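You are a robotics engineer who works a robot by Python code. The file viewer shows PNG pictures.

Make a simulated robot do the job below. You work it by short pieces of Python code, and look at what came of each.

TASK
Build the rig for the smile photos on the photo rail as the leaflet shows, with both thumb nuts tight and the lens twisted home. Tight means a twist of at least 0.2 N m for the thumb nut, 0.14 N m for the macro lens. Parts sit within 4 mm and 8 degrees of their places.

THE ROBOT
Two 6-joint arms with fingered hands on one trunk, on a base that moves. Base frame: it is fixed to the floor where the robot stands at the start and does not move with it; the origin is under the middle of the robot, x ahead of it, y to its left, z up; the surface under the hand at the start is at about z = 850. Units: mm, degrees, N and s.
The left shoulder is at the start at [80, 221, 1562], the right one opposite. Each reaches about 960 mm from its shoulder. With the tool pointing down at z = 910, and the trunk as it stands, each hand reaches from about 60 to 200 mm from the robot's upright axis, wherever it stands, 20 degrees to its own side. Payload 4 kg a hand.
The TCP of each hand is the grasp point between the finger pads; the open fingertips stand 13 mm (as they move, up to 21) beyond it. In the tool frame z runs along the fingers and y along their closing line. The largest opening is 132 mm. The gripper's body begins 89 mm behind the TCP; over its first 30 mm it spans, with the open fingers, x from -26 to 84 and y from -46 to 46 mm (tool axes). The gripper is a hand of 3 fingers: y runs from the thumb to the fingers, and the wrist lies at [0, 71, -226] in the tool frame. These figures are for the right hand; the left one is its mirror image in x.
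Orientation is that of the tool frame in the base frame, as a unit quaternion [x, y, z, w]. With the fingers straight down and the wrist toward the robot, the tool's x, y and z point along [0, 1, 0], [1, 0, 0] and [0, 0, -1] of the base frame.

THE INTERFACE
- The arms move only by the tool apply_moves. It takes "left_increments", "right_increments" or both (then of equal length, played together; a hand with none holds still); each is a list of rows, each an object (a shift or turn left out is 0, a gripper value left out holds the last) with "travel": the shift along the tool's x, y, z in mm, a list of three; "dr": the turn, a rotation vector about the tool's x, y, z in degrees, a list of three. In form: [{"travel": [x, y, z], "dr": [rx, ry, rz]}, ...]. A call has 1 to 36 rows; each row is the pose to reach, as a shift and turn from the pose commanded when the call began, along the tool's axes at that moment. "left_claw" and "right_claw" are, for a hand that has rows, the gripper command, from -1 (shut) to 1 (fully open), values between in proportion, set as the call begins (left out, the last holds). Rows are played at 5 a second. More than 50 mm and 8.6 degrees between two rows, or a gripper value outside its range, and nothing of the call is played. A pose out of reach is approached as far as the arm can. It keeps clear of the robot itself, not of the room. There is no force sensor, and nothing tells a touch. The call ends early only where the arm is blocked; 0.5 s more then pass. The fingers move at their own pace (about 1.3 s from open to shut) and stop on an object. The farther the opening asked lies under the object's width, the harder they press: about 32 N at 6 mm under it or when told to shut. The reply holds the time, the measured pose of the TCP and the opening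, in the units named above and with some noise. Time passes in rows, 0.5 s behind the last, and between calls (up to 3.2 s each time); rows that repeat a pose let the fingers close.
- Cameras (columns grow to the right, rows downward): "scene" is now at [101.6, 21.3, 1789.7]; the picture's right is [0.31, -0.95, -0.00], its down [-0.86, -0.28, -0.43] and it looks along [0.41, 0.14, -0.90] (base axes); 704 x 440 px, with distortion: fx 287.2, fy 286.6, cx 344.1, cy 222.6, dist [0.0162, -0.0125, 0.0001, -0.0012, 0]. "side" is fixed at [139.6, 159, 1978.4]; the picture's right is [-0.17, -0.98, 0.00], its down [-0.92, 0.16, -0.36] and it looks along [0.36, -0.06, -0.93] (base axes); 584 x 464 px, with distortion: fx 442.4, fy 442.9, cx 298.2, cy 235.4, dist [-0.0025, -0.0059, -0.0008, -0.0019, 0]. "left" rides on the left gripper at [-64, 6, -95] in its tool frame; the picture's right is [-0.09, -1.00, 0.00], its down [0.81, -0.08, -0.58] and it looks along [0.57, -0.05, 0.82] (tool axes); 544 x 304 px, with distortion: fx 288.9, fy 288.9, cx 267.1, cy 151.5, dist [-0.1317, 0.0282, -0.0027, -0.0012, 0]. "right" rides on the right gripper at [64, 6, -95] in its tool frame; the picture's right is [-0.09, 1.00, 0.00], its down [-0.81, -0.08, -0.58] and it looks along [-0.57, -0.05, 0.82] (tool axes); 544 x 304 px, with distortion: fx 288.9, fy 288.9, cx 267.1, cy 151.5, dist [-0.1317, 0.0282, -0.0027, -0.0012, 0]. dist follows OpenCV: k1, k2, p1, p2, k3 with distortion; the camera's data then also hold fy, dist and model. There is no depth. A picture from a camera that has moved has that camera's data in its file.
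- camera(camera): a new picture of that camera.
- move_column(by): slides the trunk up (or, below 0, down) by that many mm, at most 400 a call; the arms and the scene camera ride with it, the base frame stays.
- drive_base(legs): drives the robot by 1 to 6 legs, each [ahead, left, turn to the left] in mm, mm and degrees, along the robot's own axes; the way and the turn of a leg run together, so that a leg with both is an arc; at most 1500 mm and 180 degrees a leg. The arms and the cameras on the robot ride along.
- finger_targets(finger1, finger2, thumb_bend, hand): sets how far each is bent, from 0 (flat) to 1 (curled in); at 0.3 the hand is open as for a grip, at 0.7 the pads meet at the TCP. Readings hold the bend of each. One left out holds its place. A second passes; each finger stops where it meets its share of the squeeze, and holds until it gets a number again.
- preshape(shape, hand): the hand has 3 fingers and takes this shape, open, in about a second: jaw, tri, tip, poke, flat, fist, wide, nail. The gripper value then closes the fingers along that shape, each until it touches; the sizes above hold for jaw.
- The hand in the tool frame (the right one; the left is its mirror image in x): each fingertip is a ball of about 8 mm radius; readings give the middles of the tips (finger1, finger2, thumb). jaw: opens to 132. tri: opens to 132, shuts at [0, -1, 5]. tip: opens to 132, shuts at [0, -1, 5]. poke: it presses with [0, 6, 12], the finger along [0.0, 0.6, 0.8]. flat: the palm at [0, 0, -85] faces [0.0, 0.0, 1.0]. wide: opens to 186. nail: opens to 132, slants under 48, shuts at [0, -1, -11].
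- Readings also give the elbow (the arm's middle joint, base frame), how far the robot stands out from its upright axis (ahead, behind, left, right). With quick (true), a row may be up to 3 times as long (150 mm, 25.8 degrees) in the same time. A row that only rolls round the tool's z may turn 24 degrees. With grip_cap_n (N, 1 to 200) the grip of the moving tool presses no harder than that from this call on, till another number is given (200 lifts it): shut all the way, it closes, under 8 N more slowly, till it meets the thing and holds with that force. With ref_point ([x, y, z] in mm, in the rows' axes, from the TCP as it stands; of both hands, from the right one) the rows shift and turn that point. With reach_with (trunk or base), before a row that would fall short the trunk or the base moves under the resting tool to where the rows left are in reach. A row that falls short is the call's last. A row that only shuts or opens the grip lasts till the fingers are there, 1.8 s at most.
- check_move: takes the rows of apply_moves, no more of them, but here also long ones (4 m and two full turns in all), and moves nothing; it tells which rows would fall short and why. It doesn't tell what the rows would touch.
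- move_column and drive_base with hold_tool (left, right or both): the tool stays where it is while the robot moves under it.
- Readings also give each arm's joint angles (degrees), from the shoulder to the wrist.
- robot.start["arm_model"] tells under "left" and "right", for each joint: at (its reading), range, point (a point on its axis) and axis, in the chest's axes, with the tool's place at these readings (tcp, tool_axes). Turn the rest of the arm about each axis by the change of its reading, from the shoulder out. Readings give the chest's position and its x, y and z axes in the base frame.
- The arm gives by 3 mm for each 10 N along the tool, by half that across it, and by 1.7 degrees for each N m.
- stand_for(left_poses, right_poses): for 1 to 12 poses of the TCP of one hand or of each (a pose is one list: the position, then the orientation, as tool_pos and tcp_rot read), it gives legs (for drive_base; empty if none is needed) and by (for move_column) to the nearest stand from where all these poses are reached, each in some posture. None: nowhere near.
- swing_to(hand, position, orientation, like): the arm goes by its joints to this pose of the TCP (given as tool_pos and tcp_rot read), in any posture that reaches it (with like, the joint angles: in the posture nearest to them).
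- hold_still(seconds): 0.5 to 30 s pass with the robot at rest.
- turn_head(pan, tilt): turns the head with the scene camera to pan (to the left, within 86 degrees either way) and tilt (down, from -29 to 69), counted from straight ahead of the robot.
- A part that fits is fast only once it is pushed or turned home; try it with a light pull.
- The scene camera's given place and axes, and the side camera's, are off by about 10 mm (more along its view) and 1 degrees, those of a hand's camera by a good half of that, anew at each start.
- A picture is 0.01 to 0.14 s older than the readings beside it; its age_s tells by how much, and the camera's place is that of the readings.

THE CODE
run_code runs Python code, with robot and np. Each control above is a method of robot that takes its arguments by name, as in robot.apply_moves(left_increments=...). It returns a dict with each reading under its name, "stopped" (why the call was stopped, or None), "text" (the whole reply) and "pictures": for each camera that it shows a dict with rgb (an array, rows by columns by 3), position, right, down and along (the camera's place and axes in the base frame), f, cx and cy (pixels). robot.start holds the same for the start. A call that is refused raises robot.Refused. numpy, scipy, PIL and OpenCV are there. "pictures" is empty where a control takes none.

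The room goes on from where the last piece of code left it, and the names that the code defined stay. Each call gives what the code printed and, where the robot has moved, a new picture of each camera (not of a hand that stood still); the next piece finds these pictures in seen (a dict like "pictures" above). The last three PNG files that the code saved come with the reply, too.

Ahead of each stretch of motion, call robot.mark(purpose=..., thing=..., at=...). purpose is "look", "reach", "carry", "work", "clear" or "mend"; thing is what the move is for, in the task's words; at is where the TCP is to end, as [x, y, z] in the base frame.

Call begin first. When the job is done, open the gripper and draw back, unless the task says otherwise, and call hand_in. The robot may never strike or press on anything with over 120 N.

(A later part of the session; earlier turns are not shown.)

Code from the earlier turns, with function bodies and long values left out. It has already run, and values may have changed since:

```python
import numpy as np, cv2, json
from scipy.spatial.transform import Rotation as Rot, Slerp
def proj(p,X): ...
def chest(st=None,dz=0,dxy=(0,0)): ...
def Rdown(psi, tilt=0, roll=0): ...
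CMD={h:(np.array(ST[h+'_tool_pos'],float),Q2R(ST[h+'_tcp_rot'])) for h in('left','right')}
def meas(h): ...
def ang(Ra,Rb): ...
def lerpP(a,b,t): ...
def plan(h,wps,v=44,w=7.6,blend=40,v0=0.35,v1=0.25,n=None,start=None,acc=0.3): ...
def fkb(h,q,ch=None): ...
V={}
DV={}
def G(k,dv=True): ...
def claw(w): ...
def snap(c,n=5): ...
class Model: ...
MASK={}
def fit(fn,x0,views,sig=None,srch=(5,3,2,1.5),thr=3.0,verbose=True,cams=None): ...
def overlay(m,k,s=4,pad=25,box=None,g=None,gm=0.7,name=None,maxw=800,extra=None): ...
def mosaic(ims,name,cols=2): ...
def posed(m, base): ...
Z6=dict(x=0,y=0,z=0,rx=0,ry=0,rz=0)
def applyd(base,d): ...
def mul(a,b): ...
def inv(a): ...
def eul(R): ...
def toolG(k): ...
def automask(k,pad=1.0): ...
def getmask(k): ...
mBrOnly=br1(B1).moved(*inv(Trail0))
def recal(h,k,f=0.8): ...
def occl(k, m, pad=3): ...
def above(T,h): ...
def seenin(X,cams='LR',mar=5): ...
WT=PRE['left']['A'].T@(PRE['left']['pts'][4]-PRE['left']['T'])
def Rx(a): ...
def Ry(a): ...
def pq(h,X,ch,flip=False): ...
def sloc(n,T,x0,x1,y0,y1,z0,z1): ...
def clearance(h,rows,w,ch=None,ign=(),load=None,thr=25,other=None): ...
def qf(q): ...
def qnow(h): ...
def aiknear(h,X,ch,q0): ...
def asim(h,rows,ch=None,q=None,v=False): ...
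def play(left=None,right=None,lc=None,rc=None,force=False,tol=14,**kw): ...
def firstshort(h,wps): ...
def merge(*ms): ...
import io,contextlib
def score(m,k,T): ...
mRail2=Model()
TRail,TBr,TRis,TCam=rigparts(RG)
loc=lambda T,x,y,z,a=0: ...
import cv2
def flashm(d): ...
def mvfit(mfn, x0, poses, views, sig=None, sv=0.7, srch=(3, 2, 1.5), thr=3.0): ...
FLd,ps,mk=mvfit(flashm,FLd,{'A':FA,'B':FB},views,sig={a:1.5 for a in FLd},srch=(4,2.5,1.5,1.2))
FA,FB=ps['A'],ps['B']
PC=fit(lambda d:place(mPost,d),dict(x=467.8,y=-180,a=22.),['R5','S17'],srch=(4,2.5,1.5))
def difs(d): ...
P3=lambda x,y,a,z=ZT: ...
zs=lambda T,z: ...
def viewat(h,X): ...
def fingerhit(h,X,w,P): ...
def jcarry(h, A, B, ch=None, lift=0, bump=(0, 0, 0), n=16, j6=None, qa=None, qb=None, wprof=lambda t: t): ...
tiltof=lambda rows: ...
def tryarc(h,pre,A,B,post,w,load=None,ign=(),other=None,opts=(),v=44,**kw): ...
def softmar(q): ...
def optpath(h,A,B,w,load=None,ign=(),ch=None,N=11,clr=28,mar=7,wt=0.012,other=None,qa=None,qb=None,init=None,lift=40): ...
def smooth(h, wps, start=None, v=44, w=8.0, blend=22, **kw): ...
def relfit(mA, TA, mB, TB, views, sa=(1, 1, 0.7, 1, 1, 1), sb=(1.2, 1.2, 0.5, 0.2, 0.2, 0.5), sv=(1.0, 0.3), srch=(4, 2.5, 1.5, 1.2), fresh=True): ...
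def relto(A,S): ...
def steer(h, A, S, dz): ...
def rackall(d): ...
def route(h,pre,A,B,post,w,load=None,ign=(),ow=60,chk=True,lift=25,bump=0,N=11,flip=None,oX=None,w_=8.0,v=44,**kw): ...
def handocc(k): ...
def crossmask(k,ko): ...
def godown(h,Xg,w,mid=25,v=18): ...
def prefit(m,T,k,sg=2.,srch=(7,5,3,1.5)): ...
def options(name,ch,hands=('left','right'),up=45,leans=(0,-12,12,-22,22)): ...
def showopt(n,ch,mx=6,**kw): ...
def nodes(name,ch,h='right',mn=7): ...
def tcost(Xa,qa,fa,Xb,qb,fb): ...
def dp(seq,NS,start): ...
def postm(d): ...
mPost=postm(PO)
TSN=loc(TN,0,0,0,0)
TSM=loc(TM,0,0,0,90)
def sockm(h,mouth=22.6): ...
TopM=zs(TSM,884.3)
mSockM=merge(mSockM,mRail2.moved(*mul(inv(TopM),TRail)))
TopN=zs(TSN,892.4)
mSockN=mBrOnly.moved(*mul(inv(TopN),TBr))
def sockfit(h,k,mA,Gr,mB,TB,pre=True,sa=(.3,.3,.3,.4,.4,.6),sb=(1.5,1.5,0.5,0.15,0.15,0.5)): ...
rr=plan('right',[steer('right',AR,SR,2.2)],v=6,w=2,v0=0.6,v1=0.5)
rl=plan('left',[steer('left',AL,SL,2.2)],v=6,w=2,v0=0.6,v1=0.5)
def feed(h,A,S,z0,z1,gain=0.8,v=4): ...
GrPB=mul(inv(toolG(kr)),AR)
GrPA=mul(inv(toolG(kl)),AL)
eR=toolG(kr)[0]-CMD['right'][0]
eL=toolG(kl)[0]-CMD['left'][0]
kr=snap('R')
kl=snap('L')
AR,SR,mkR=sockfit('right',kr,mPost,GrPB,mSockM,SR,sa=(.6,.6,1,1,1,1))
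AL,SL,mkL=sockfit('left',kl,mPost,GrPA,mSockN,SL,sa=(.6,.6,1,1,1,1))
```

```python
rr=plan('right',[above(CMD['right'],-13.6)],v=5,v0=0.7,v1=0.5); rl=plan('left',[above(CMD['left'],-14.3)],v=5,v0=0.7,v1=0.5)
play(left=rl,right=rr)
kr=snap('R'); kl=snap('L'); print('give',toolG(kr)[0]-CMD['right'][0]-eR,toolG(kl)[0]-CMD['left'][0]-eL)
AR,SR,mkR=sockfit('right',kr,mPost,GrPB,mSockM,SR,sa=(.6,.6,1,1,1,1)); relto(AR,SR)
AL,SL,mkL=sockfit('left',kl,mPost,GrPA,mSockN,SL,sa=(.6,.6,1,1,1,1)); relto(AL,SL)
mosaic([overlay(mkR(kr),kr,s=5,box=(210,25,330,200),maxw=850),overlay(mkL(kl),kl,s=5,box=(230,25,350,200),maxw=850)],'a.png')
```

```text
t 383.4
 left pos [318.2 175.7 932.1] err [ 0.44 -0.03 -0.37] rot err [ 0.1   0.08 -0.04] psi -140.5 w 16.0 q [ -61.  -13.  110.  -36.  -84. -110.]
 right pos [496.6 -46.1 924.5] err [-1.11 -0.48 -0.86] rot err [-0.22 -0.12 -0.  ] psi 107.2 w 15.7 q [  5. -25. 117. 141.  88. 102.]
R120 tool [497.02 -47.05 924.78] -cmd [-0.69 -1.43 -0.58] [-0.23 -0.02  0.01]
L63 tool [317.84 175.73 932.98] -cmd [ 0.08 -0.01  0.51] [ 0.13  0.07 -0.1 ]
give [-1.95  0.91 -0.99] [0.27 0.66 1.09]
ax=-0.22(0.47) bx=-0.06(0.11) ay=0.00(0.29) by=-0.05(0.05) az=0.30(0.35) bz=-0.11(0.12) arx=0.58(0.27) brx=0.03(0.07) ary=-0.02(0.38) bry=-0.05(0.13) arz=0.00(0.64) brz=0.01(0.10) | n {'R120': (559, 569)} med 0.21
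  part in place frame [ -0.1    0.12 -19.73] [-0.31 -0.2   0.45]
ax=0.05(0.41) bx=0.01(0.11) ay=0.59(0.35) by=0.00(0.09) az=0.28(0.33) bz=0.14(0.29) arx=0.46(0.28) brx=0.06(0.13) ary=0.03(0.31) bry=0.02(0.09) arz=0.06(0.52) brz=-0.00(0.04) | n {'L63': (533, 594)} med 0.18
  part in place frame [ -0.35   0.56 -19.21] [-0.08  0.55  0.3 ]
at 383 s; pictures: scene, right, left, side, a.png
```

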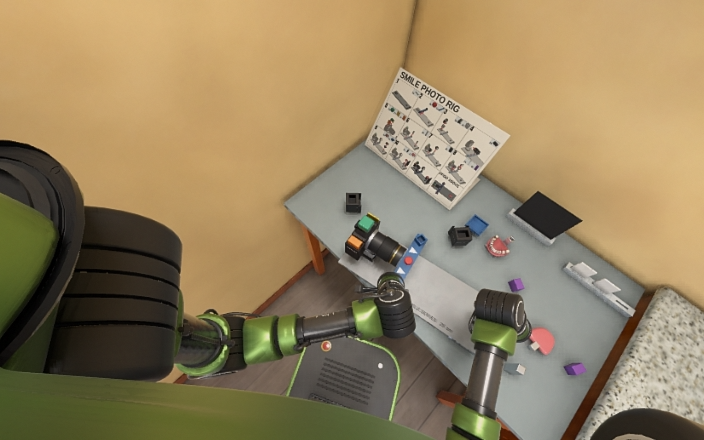

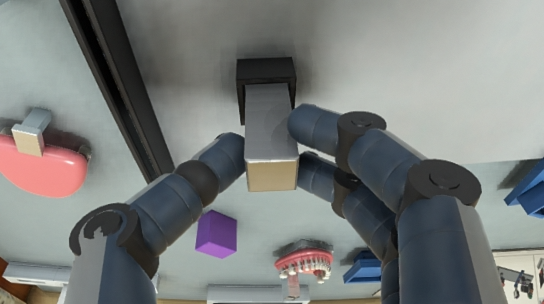

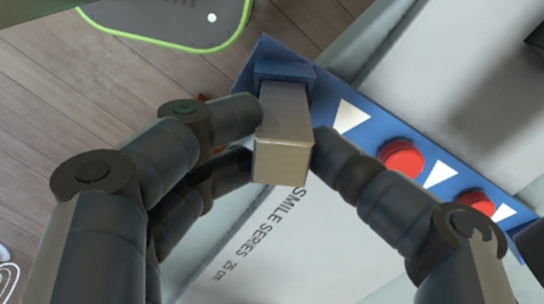

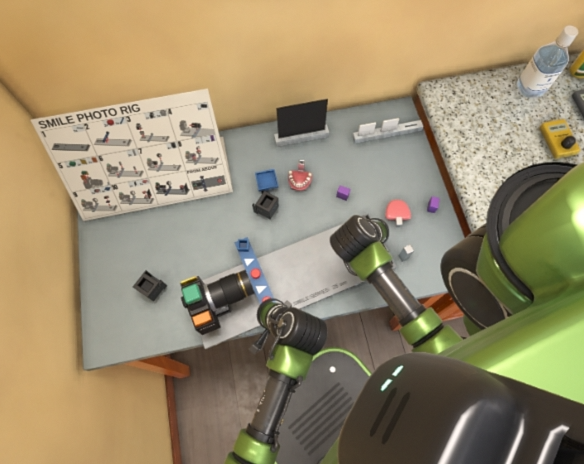

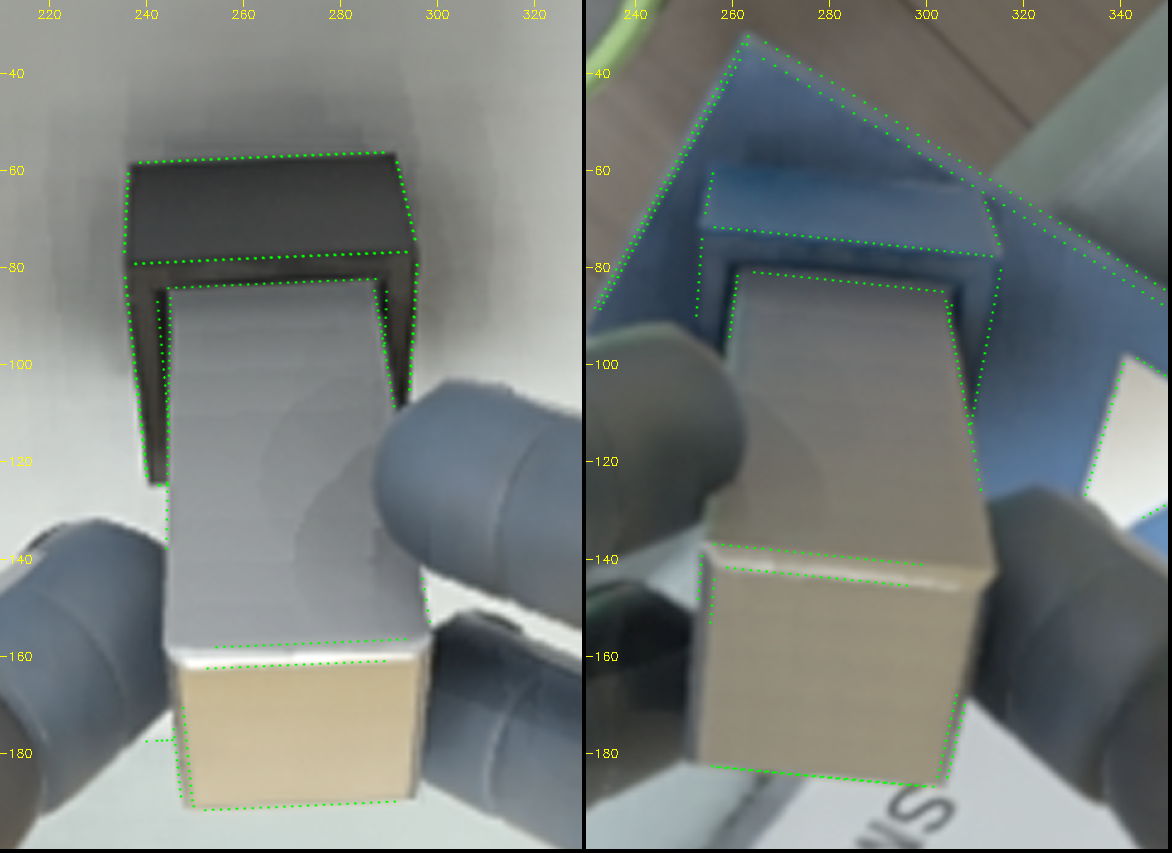

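```python
robot.mark(purpose='clear',thing='grey posts',at=(CMD['left'][0]+[0,0,35]).round().tolist())
play(left=[above(CMD['left'],0.7)]*2,right=[CMD['right']]*2,lc=claw(70),rc=claw(40))
kr=snap('R'); kl=snap('L')
AR,SR,mkR=sockfit('right',kr,mPost,mul(inv(toolG(kr)),AR),mSockM,SR,sa=(1,1,1,1,1,1)); relto(AR,SR)
AL,SL,mkL=sockfit('left',kl,mPost,mul(inv(toolG(kl)),AL),mSockN,SL,sa=(1,1,1,1,1,1)); relto(AL,SL)
TPM=P3(499.5,-44.5,13.5,864.6); TPN=(np.r_[SL[0][:2],872.7],SL[1])
sloc('postM',TPM,-10,10,-10,10,0,68); sloc('postN',TPN,-10,10,-10,10,0,68)
recal('right',kr,0.7); recal('left',kl,0.7)
def gripP(yaw,zt,lean=0,x=0,y=0,pre=-2.8):
    # as gripT, rolled so that the thumb's tip stands level with the fingers'
    R=Rdown(yaw)@Ry(-lean)@Rx(pre); return np.array([x,y,zt],float)-4.5*R[:,2],R
print('in-hand',eul(mul(inv(GrPB),(np.zeros(3),np.eye(3)))[1]),eul(gripP(90,56,12)[1]),eul(gripP(90,56,12,pre=2.8)[1]))
print('in-hand',eul(inv(GrPA)[1]),eul(gripP(270,56,0)[1]),eul(gripP(270,56,0,pre=2.8)[1]))
```

```text
t 385.0
 left pos [317.8 174.9 932.5] err [ 0.04 -0.83 -0.67] rot err [ 0.15  0.18 -0.14] psi -140.6 w 69.6 q [ -61.  -13.  110.  -36.  -84. -110.]
 right pos [496.6 -46.3 924.4] err [-1.11 -0.68 -0.96] rot err [-0.22 -0.12 -0.  ] psi 107.2 w 39.8 q [  5. -25. 117. 141.  88. 102.]
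R121 tool [497.04 -47.21 924.71] -cmd [-0.67 -1.59 -0.65] [-0.2   0.    0.02]
L64 tool [317.88 174.98 932.4 ] -cmd [ 0.12 -0.75 -0.77] [ 0.05  0.16 -0.11]
ax=0.31(0.54) bx=-0.09(0.11) ay=0.04(0.29) by=-0.02(0.05) az=0.19(0.29) bz=-0.01(0.12) arx=-0.34(0.25) brx=-0.02(0.07) ary=-0.24(0.42) bry=0.11(0.09) arz=-0.12(0.55) brz=-0.09(0.09) | n {'R121': (621, 631)} med 0.22
  part in place frame [  0.26   0.17 -19.52] [-0.3  -0.57  0.07]
ax=0.82(0.43) bx=-0.03(0.09) ay=-0.11(0.36) by=0.01(0.09) az=2.47(0.32) bz=0.25(0.27) arx=-1.23(0.29) brx=0.07(0.13) ary=-1.05(0.34) bry=0.03(0.10) arz=-0.11(0.57) brz=0.00(0.04) | n {'L64': (567, 651)} med 0.16
  part in place frame [ -0.67   1.06 -17.6 ] [-0.21 -1.14  0.29]
in-hand [-176.53   11.86  177.56] [180.   12.  177.2] [-180.    12.  -177.2]
in-hand [  0.39  -0.21 178.27] [ -0.    0.  177.2] [  -0.     0.  -177.2]
at 385 s; pictures: scene, right, left, side
```

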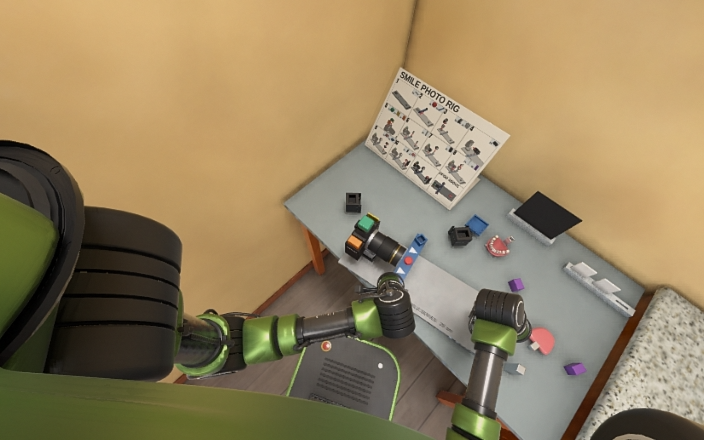

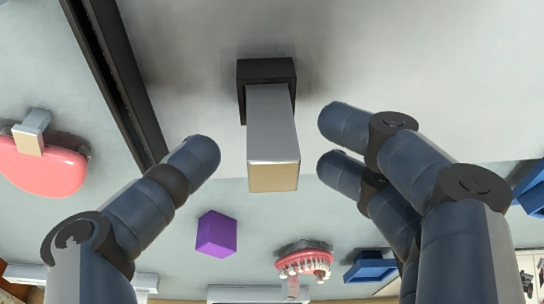

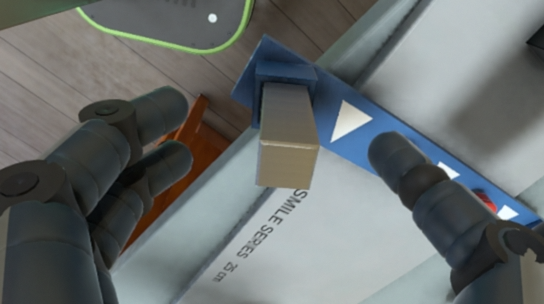

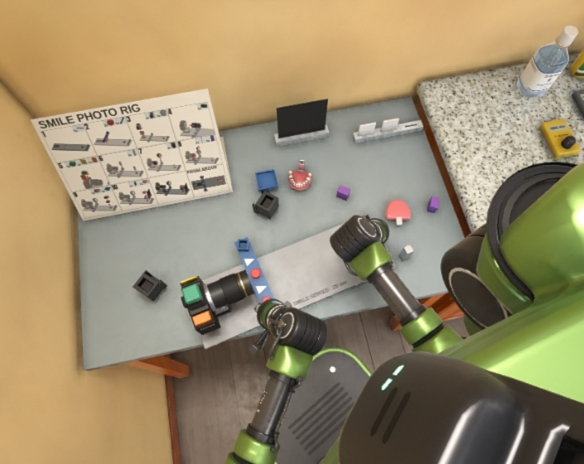

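```python
ims=[]
for rx,ry in((0,0),(-1.3,0),(1.3,0),(0,1.3),(0,-1.3)):
    T0=mul(loc(SL,0,0,-19.5),(np.zeros(3),Rx(rx)@Ry(ry)))
    A_,S_,mk=relfit(mPost,T0,mSockN,SL,[kl],sa=(.2,.2,1.5,1,1,.7),sb=(.2,.2,.2,.1,.1,.1),srch=(4,2.5,1.5,1.2),fresh=False); relto(A_,S_); print(score(mPost,kl,A_))
    ims.append(overlay(mk(kl),kl,s=5,box=(240,50,335,200)))
mosaic(ims[:3],'a.png',3)
```

```text
ax=0.20(0.17) bx=-0.01(0.08) ay=0.24(0.17) by=0.00(0.07) az=0.08(0.24) bz=0.04(0.16) arx=-0.69(0.17) brx=0.02(0.09) ary=0.76(0.17) bry=0.01(0.07) arz=0.10(0.30) brz=-0.00(0.03) | n {'L64': (621, 674)} med 0.15
  part in place frame [ -0.04   0.31 -19.46] [ 0.1  -0.07 -1.03]
0.6430418036527314
ax=0.17(0.17) bx=-0.01(0.08) ay=0.21(0.18) by=0.00(0.07) az=0.07(0.24) bz=0.04(0.16) arx=0.11(0.17) brx=0.02(0.09) ary=-0.21(0.17) bry=0.01(0.07) arz=0.09(0.30) brz=-0.00(0.03) | n {'L64': (621, 674)} med 0.16
  part in place frame [ -0.04   0.27 -19.47] [ 0.09 -0.07 -1.07]
0.6318245655841768
ax=-0.00(0.19) bx=-0.01(0.08) ay=-0.00(0.19) by=0.00(0.07) az=-0.06(0.32) bz=0.02(0.16) arx=0.12(0.23) brx=0.02(0.09) ary=-0.17(0.23) bry=0.01(0.07) arz=0.56(0.48) brz=-0.00(0.03) | n {'L64': (529, 663)} med 0.16
  part in place frame [  0.02   0.   -19.59] [ 0.56 -0.04  1.5 ]
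0.3746645466807878
ax=0.18(0.17) bx=-0.01(0.08) ay=0.16(0.18) by=0.00(0.07) az=-0.18(0.32) bz=0.03(0.16) arx=-0.54(0.20) brx=0.02(0.09) ary=0.97(0.20) bry=0.01(0.07) arz=0.26(0.32) brz=-0.00(0.03) | n {'L64': (567, 673)} med 0.16
  part in place frame [  0.     0.24 -19.71] [ 0.24  1.47 -1.1 ]
0.4414733095394656
ax=0.00(0.19) bx=-0.01(0.08) ay=0.10(0.18) by=-0.00(0.07) az=3.76(0.26) bz=0.03(0.16) arx=-1.69(0.19) brx=0.03(0.09) ary=-0.97(0.19) bry=0.01(0.07) arz=0.03(0.40) brz=-0.00(0.03) | n {'L64': (557, 652)} med 0.15
  part in place frame [ -0.08   0.1  -15.77] [ 0.06 -3.25 -0.33]
0.4499992685229547
at 385 s; pictures: a.png
```

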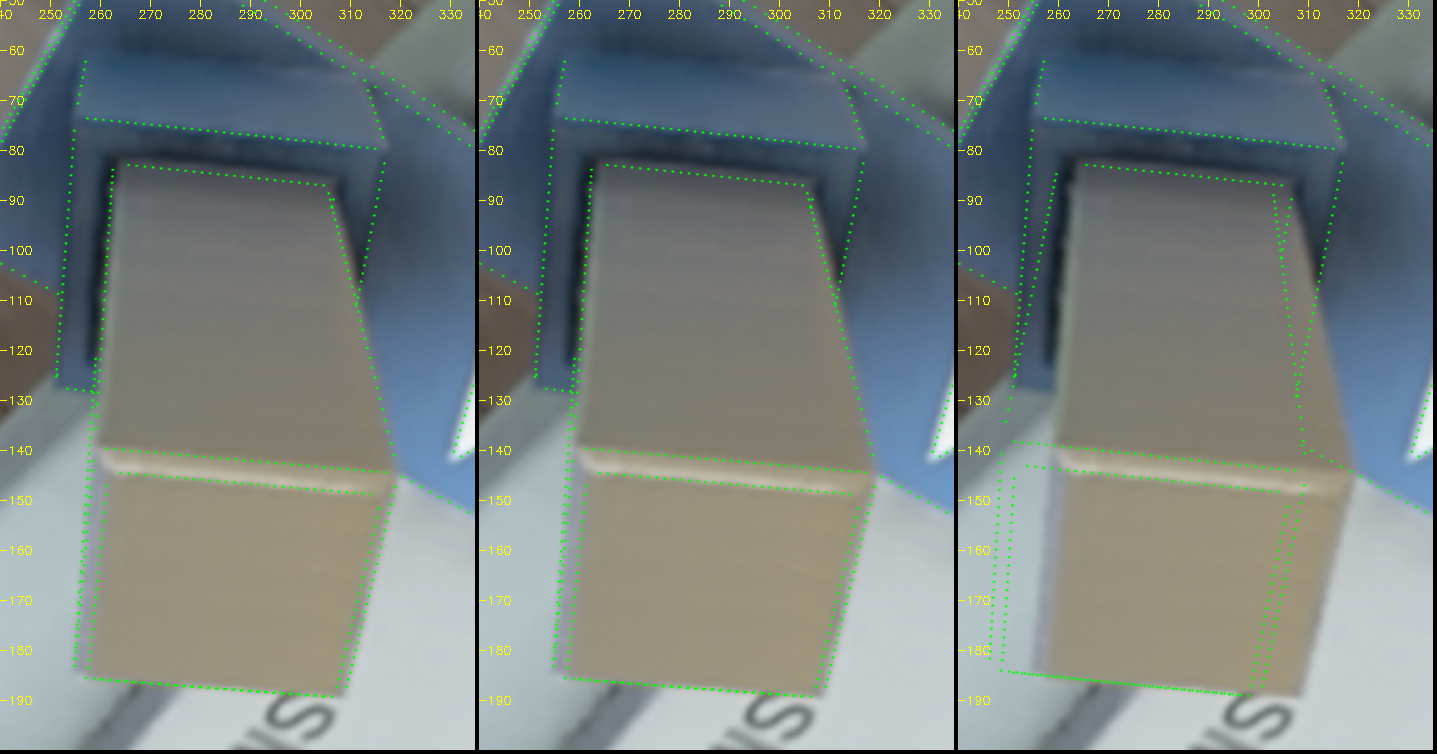

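```python
TFA,TFB=P3(**FA),P3(**FB)
def sideviews(T,n=8):
    out=[]
    for kk,uv,d in seenin(T[0]+[0,0,10],'LR',mar=15):
        g=G(kk); v_=g['position']-T[0]; el=np.degrees(np.arctan2(v_[2],np.hypot(*v_[:2]))); mk_=getmask(kk)
        if el<48 and d<480 and (mk_ is None or mk_[uv[1],uv[0]]>0):
            az=np.degrees(np.arctan2(*(T[1].T@v_)[1::-1]))
            if all(abs(az-o[3])>4 or abs(el-o[2])>3 for o in out): out.append((kk,d,round(el),round(az)))
    return sorted(out,key=lambda a:a[1])[:n]
sa_,sb_=sideviews(TFA),sideviews(TFB); print(sa_,sb_)
mFL=flashm({**FLd,'so':28.5})
ims=[]
for T,l in((TFA,sa_),(TFB,sb_)):
    for kk,*_ in l:
        uv=proj(G(kk),(T[0]+[0,0,15])[None])[0].round().astype(int); r_=int(40*289/_[0]); box=(max(0,uv[0]-r_),max(0,uv[1]-r_),min(544,uv[0]+r_),min(304,uv[1]+r_))
        im=overlay(mFL.moved(*T),kk,s=9,box=box,maxw=440,gm=0.6); cv2.putText(im,kk,(5,im.shape[0]-8),0,0.6,(255,255,0),2); ims.append(im)
mosaic(ims,'a.png',4)
```

```text
[('L23', 199, 43, 163), ('L27', 318, 34, -99), ('L26', 328, 41, -97), ('R34', 331, 22, -39), ('R41', 377, 26, -55), ('L30', 395, 43, -126)] [('L5', 204, 44, 49), ('R23', 261, 29, 127), ('R69', 305, 29, -107), ('R68', 326, 35, -107), ('L29', 422, 40, 103), ('L27', 448, 23, 107), ('L25', 452, 28, 107), ('R79', 459, 3, -142)]
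at 385 s; pictures: a.png
```

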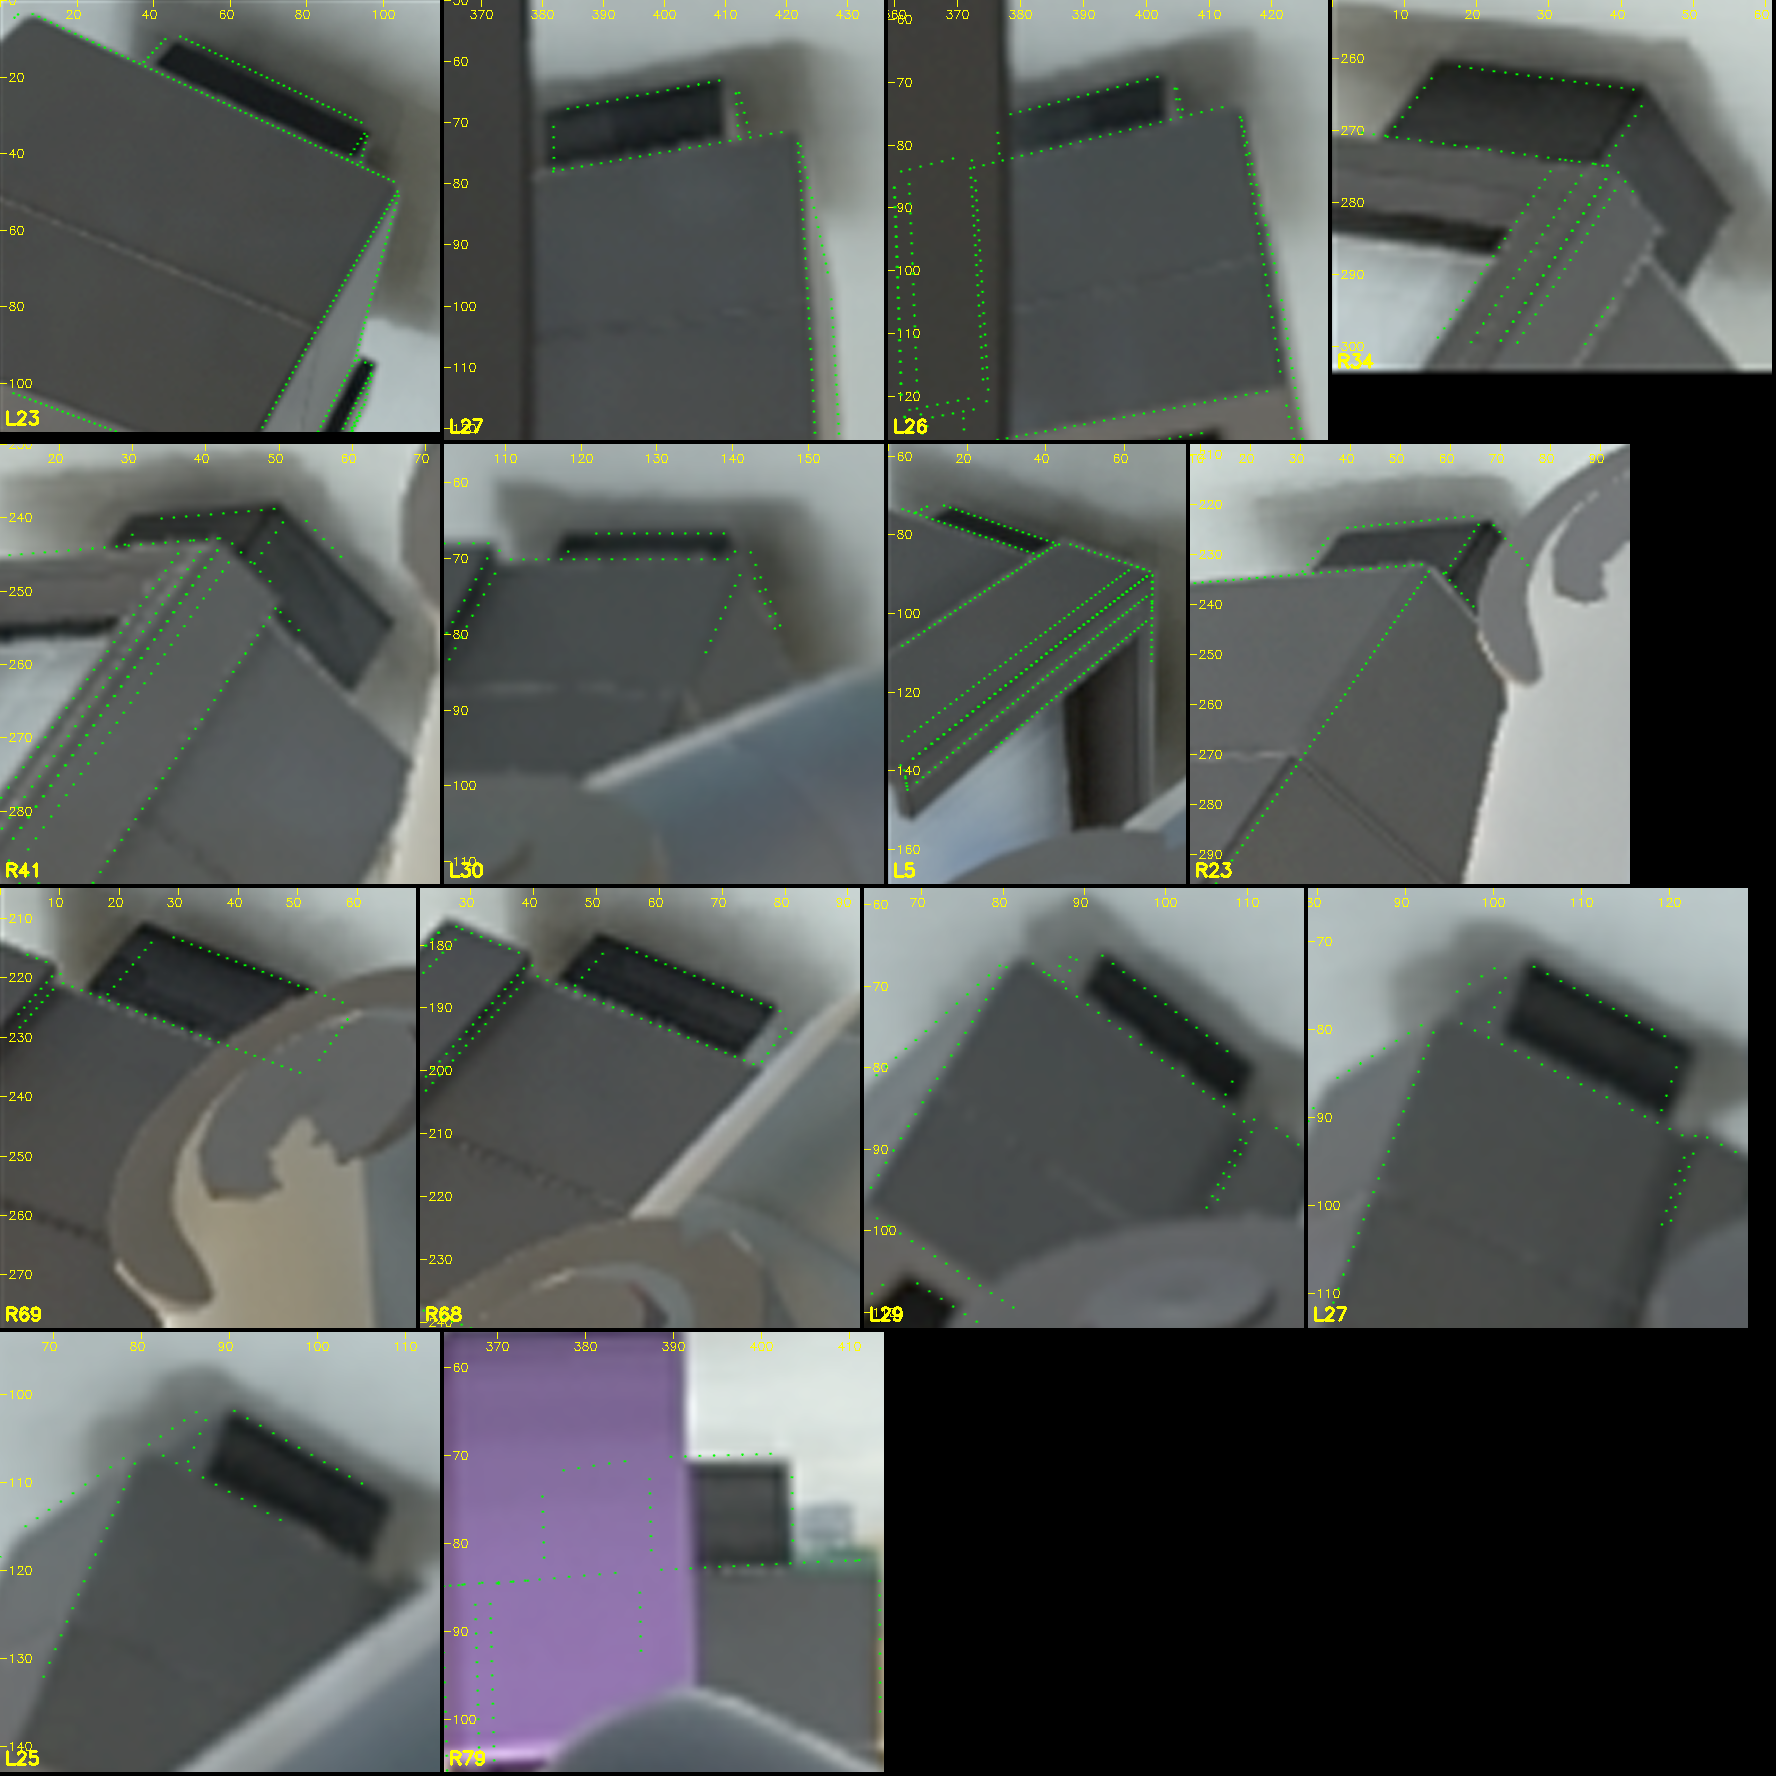

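```python
def shiftF(d,s):
    e=dict(d)
    for a in('cx','px','r0','r1'): e[a]=d[a]-s
    return e
F0=shiftF({**FLd,'so':28.4},2.0); fa=dict(FA); fb=dict(FB)
for f_ in(fa,fb): f_['x']+=2*np.cos(np.radians(f_['a'])); f_['y']+=2*np.sin(np.radians(f_['a']))
for k in ['L25','L5','R69']:
    V[k+'b']=V[k]; DV[k+'b']=DV.get(k,np.zeros(6)); MASK[k+'b']=getmask(k)
views={**{k:'A' for k in ['L14','L15','L29','L27','L23','L21','R41','R81','R34','L47','L41','L42']},**{k:'B' for k in ['R37b','R23','R68','R69b','R40','R77','L29b','L27b','L25b','L5b']}}
for k in('L47','L41','L42'): automask(k,1)
FL2,ps,mk=mvfit(flashm,F0,{'A':fa,'B':fb},views,sig={**{a:0.7 for a in F0},'so':0.1},srch=(2,1.5,1.0),thr=5)
mosaic([overlay(mk(k),k,s=7,pad=8,maxw=350) for k in views],'a.png',5)
```

```text
so=28.41(0.09) z0=18.11(0.14) dx=43.59(0.11) wy=47.72(0.10) cx=-3.86(0.14) z1=69.44(0.13) px=-4.45(0.16) pl=23.23(0.15) pw=32.25(0.15) r0=14.22(0.16) r1=26.35(0.15) ro=53.86(0.12) zr0=17.74(0.17) zr=63.37(0.16) li=19.66(0.16) Ax=486.98(0.24) Ay=484.79(0.25) Aa=-42.13(0.09) Bx=662.46(0.29) By=162.89(0.29) Ba=50.82(0.13) | n {'L14': (182, 199), 'L15': (156, 170), 'L29': (236, 302), 'L27': (119, 124), 'L23': (257, 261), 'L21': (297, 312), 'R41': (158, 182), 'R81': (182, 203), 'R34': (77, 99), 'L47': (208, 217), 'L41': (225, 241), 'L42': (228, 241), 'R37b': (269, 295), 'R23': (57, 76), 'R68': (123, 170), 'R69b': (50, 65), 'R40': (169, 189), 'R77': (167, 170), 'L29b': (98, 106), 'L27b': (86, 88), 'L25b': (41, 44), 'L5b': (176, 213)} med 0.22
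at 385 s; pictures: a.png
```

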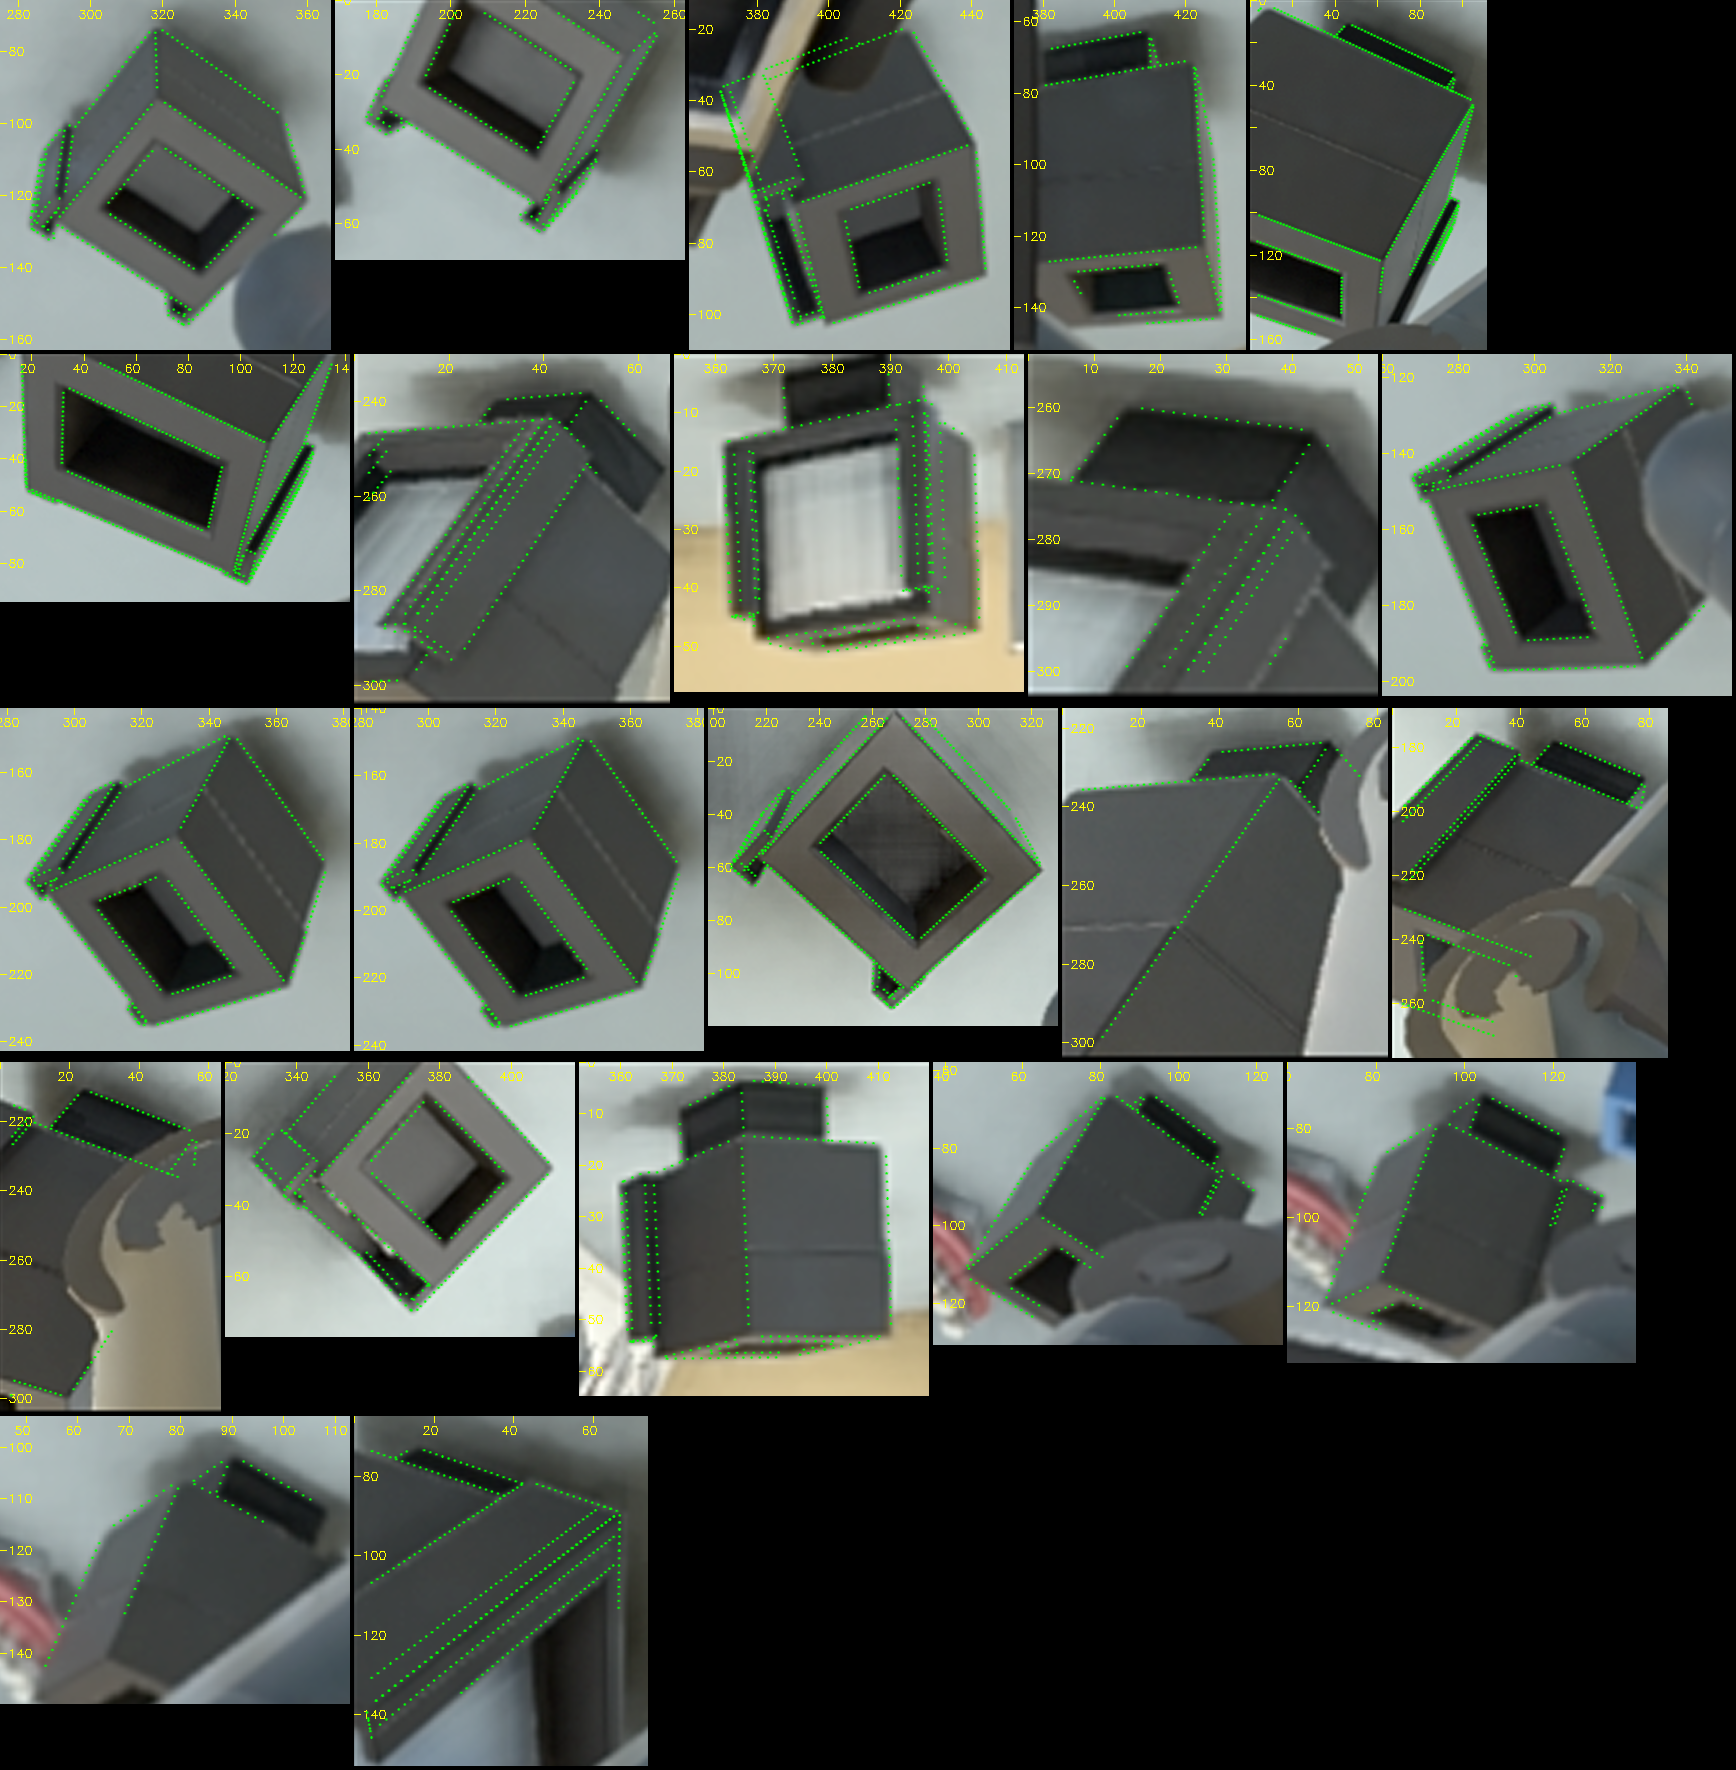

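```python
FLd=FL2; FA,FB=ps['A'],ps['B']; TFA,TFB=P3(**FA),P3(**FB); mFL=flashm(FLd)
sloc('flashA',TFA,-26,26.5,-27,27,0,69.5); sloc('flashB',TFB,-26,26.5,-27,27,0,69.5)
FN=(np.r_[TPN[0][:2],872.7+67.5-18],TPN[1])
for ln in(0,-8,-14):
    Gt=gripP(270,52,ln,x=-5.5,pre=-1.2); print(ln,pq('left',mul(TFA,Gt),chest()),pq('left',mul(FN,Gt),chest()),pq('left',mul(above(FN,45),Gt),chest()))
GfA=gripP(270,52,-12,x=-5.5,pre=-1.2); XgA=mul(TFA,GfA)
TPC=P3(**PC); GpC=gripP(180,56,12); XgC=mul(TPC,GpC); XhC=above(XgC,45); print(pq('right',XgC,chest()),pq('right',XhC,chest()))
rowsL=route('left',[],above(CMD['left'],35),above(XgA,65),[above(XgA,55)],70,clr=35,ow=40,chk=False)
rowsR=route('right',[],above(CMD['right'],35),above(XhC,12),[XhC],40,clr=35,ow=70,chk=False,flip=False,lift=150,bump=150,mar=8)
asim('right',rowsR,v=True); clearance('left',rowsL,70,other=(rowsR,40),thr=0)
```

```text
0 [-10, 12, 78, -21, -56, -146] m26 [-60, -13, 118, -37, -89, -115] m26 [-60, -12, 124, -37, -95, -120] m19
-8 [-6, 9, 81, -12, -52, -149] m23 [-58, -18, 121, -33, -81, -111] m25 [-58, -17, 128, -33, -87, -116] m19
-14 [-3, 8, 82, -4, -49, -152] m19 [-56, -22, 123, -31, -74, -109] m23 [-56, -20, 130, -30, -81, -113] m17
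[67, -21, 112, 37, -79, 124] m19 [67, -21, 120, 37, -85, 129] m19
  left 15 rows, min margin 20 at 14, max dq 6, end [  -4.    8.   91.   -6.  -59. -152.]
  tilt 12 [[318, 175, 946], [344, 211, 1033], [444, 287, 1060], [517, 387, 1060], [491, 475, 988]]
  left clear: postN 25 (tip@0), ARM 89 (wrist/fore@0)
  right 20 rows, min margin 7 at 11, max dq 15, end [ 67. -21. 120.  37. -85. 129.]
  tilt 44 [[497, -47, 938], [562, -45, 980], [660, -71, 955], [708, -110, 941], [649, -143, 955], [545, -165, 966], [468, -181, 966]]
  right clear: postM 9 (tip@0), postC 29 (tip@19), ARM 84 (upper/wrist@19)
[497. -47. 938.] [  5. -24. 119. 141.  90. 101.]
[502. -46. 960.] [  4. -24. 122. 140.  92.  99.]
[527. -42. 978.] [  4. -22. 123. 137.  89.  96.]
[562. -45. 980.] [  5. -21. 120. 134.  81.  94.]
[596. -53. 969.] [  8. -19. 115. 130.  71.  93.]
[630. -61. 962.] [ 10. -18. 110. 126.  60.  93.]
[660. -71. 955.] [ 14. -16. 106. 121.  48.  95.]
[684. -83. 952.] [ 19. -16. 102. 115.  36.  97.]
[702. -97. 948.] [ 25. -15.  98. 107.  22. 102.]
[ 708. -110.  941.] [ 33. -14.  95.  95.   8. 110.]
[ 703. -122.  939.] [ 40. -14.  95.  84.  -7. 117.]
[ 683. -133.  946.] [ 47. -15.  98.  71. -22. 126.]
[ 649. -143.  955.] [ 53. -17. 104.  62. -35. 131.]
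[ 614. -150.  958.] [ 57. -19. 109.  56. -46. 133.]
[ 579. -158.  961.] [ 61. -20. 113.  51. -57. 134.]
[ 545. -165.  966.] [ 63. -20. 117.  46. -67. 134.]
[ 510. -173.  970.] [ 65. -21. 120.  42. -77. 133.]
[ 484. -178.  969.] [ 67. -21. 121.  39. -83. 131.]
[ 468. -181.  966.] [ 67. -21. 121.  37. -86. 130.]
[ 466. -181.  956.] [ 67. -21. 120.  37. -85. 129.]
  right 20 rows, min margin 7 at 11, max dq 15, end [ 67. -21. 120.  37. -85. 129.]
  left clear: ARM 87 (wrist/fore@0)
at 385 s; pictures: none, as the robot has not moved
```

```python
def retime(h,rows):
    best=None; ch=chest()
    for v0 in np.linspace(0.2,0.4,5):
      for w_ in np.linspace(6.6,8.1,7):
        r=plan(h,rows,v=44*w_/8.1,w=w_,blend=6,v0=v0,acc=0.25); q=qnow(h); m=99; prev=CMD[h]; dq=0
        for X in r:
            for Y in(lerpP(prev,X,0.5),X): q2=aiknear(h,Y,ch,q); dq=max(dq,abs(q2-q).max()); q=q2; m=min(m,abs(q[4]))
            prev=X
        sc=min(m,3.2)-0.1*len(r)-0.1*dq
        if best is None or sc>best[0]: best=(sc,m,dq,r)
    print('  retimed: least j6 %.1f, dq %.0f, rows %d'%(best[1],best[2],len(best[3]))); return best[3]
rowsR2=retime('right',rowsR); asim('right',rowsR2); clearance('right',rowsR2,40,thr=36); print(firstshort('right',rowsR2),firstshort('left',rowsL))
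```

```text
retimed: least j6 3.5, dq 27, rows 22
  right 22 rows, min margin 7 at 12, max dq 19, end [ 67. -21. 120.  37. -85. 129.]
  right clear: postM 9 (tip@0), postC 29 (tip@21), ujaw 33 (tip@13), P1 34 (tip@9), msock 35 (tip@0)
(11, "the arm can't take that pose from this posture") (None, '')
at 385 s; pictures: scene, side
```

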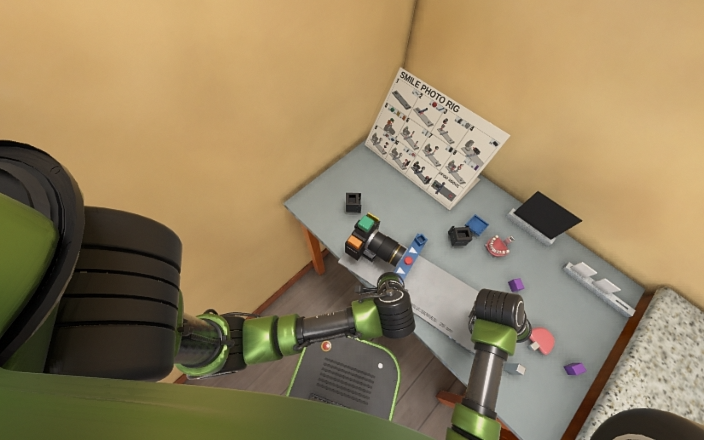

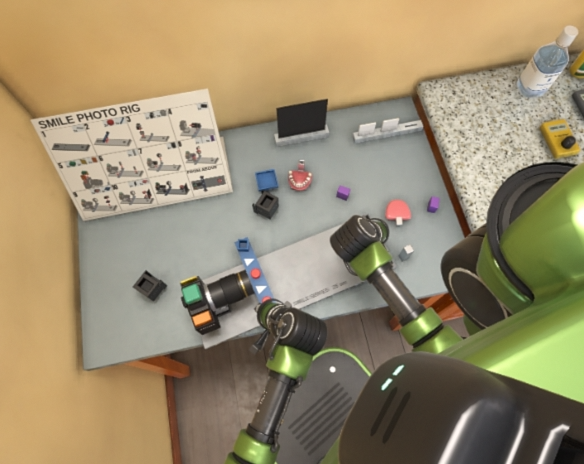

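```python
ch=chest(); q=qnow('right'); Q=[]
for X in rowsR: q=aiknear('right',X,ch,q); Q.append(q)
Q=np.array(Q); i0=int(np.where(Q[:,4]<0)[0][0]); f_=Q[i0-1,4]/(Q[i0-1,4]-Q[i0,4]); qs=Q[i0-1]+(Q[i0]-Q[i0-1])*f_; dq=(Q[i0]-Q[i0-1])/(Q[i0-1,4]-Q[i0,4]); print(qs.round(1),dq.round(2))
Xn=fkb('right',qf(qnow('right')),ch); Dm=mul(meas('right'),inv(Xn)); print('model off',meas('right')[0]-Xn[0],ang(meas('right')[1],Xn[1]))
def crossing(js,miss,k5=0.,karm=1.):
    out=[]
    for j in js:
        q=qs.copy(); q[:3]+=-j*dq[:3]*karm; q[3]+=-j*dq[3]*k5; q[5]+=-j*dq[5]*k5; q[4]=j; X=fkb('right',qf(q),ch)
        # out-of-plane miss: turn about the wrist centre, square to the bending axis
        q2=q.copy(); q2[4]+=1; ax=Rot.from_matrix(fkb('right',qf(q2),ch)[1]@X[1].T).as_rotvec(); ax/=np.linalg.norm(ax)
        q3=q.copy(); q3[3]+=1; a5=Rot.from_matrix(fkb('right',qf(q3),ch)[1]@X[1].T).as_rotvec(); a5/=np.linalg.norm(a5)
        Rm=Rot.from_rotvec(np.cross(ax,a5)*np.radians(miss)).as_matrix(); Wc=X[0]+X[1]@WT; out.append((Wc+Rm@(X[0]-Wc),Rm@X[1]))
    return out
for name,js,k5 in(('14,0,-14',(14,0,-14),1),('7,-7',(7,-7),1),('7,-7 flat',(7,-7),0),('4,-4 flat',(12,4,-4,-12),0),('8,0,-8 flat',(8,0,-8),0)):
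    s=''
    for miss in(-2,-1,-0.5,-0.2,0,0.2,0.5,1,2):
        r=rowsR[:i0-1]+crossing(js,miss,k5)+rowsR[i0+1:]; f=firstshort('right',r)[0]; s+=' %s:%s'%(miss,'ok' if f is None else f)
    print(name,s)
```

```text
[ 36.4 -14.4  94.6  89.1   0.  113.8] [ 0.51  0.02 -0.02 -0.73 -1.    0.47]
model off [ 2.2   3.39 -2.52] 0.24334383216481986
14,0,-14  -2:10 -1:10 -0.5:11 -0.2:ok 0:ok 0.2:ok 0.5:ok 1:11 2:10
7,-7  -2:10 -1:10 -0.5:10 -0.2:10 0:ok 0.2:ok 0.5:ok 1:ok 2:10
7,-7 flat  -2:10 -1:10 -0.5:ok -0.2:ok 0:ok 0.2:ok 0.5:ok 1:10 2:10
4,-4 flat  -2:11 -1:11 -0.5:ok -0.2:ok 0:ok 0.2:ok 0.5:ok 1:11 2:11
8,0,-8 flat  -2:11 -1:11 -0.5:ok -0.2:ok 0:ok 0.2:ok 0.5:ok 1:11 2:11
at 385 s; pictures: scene, side
```

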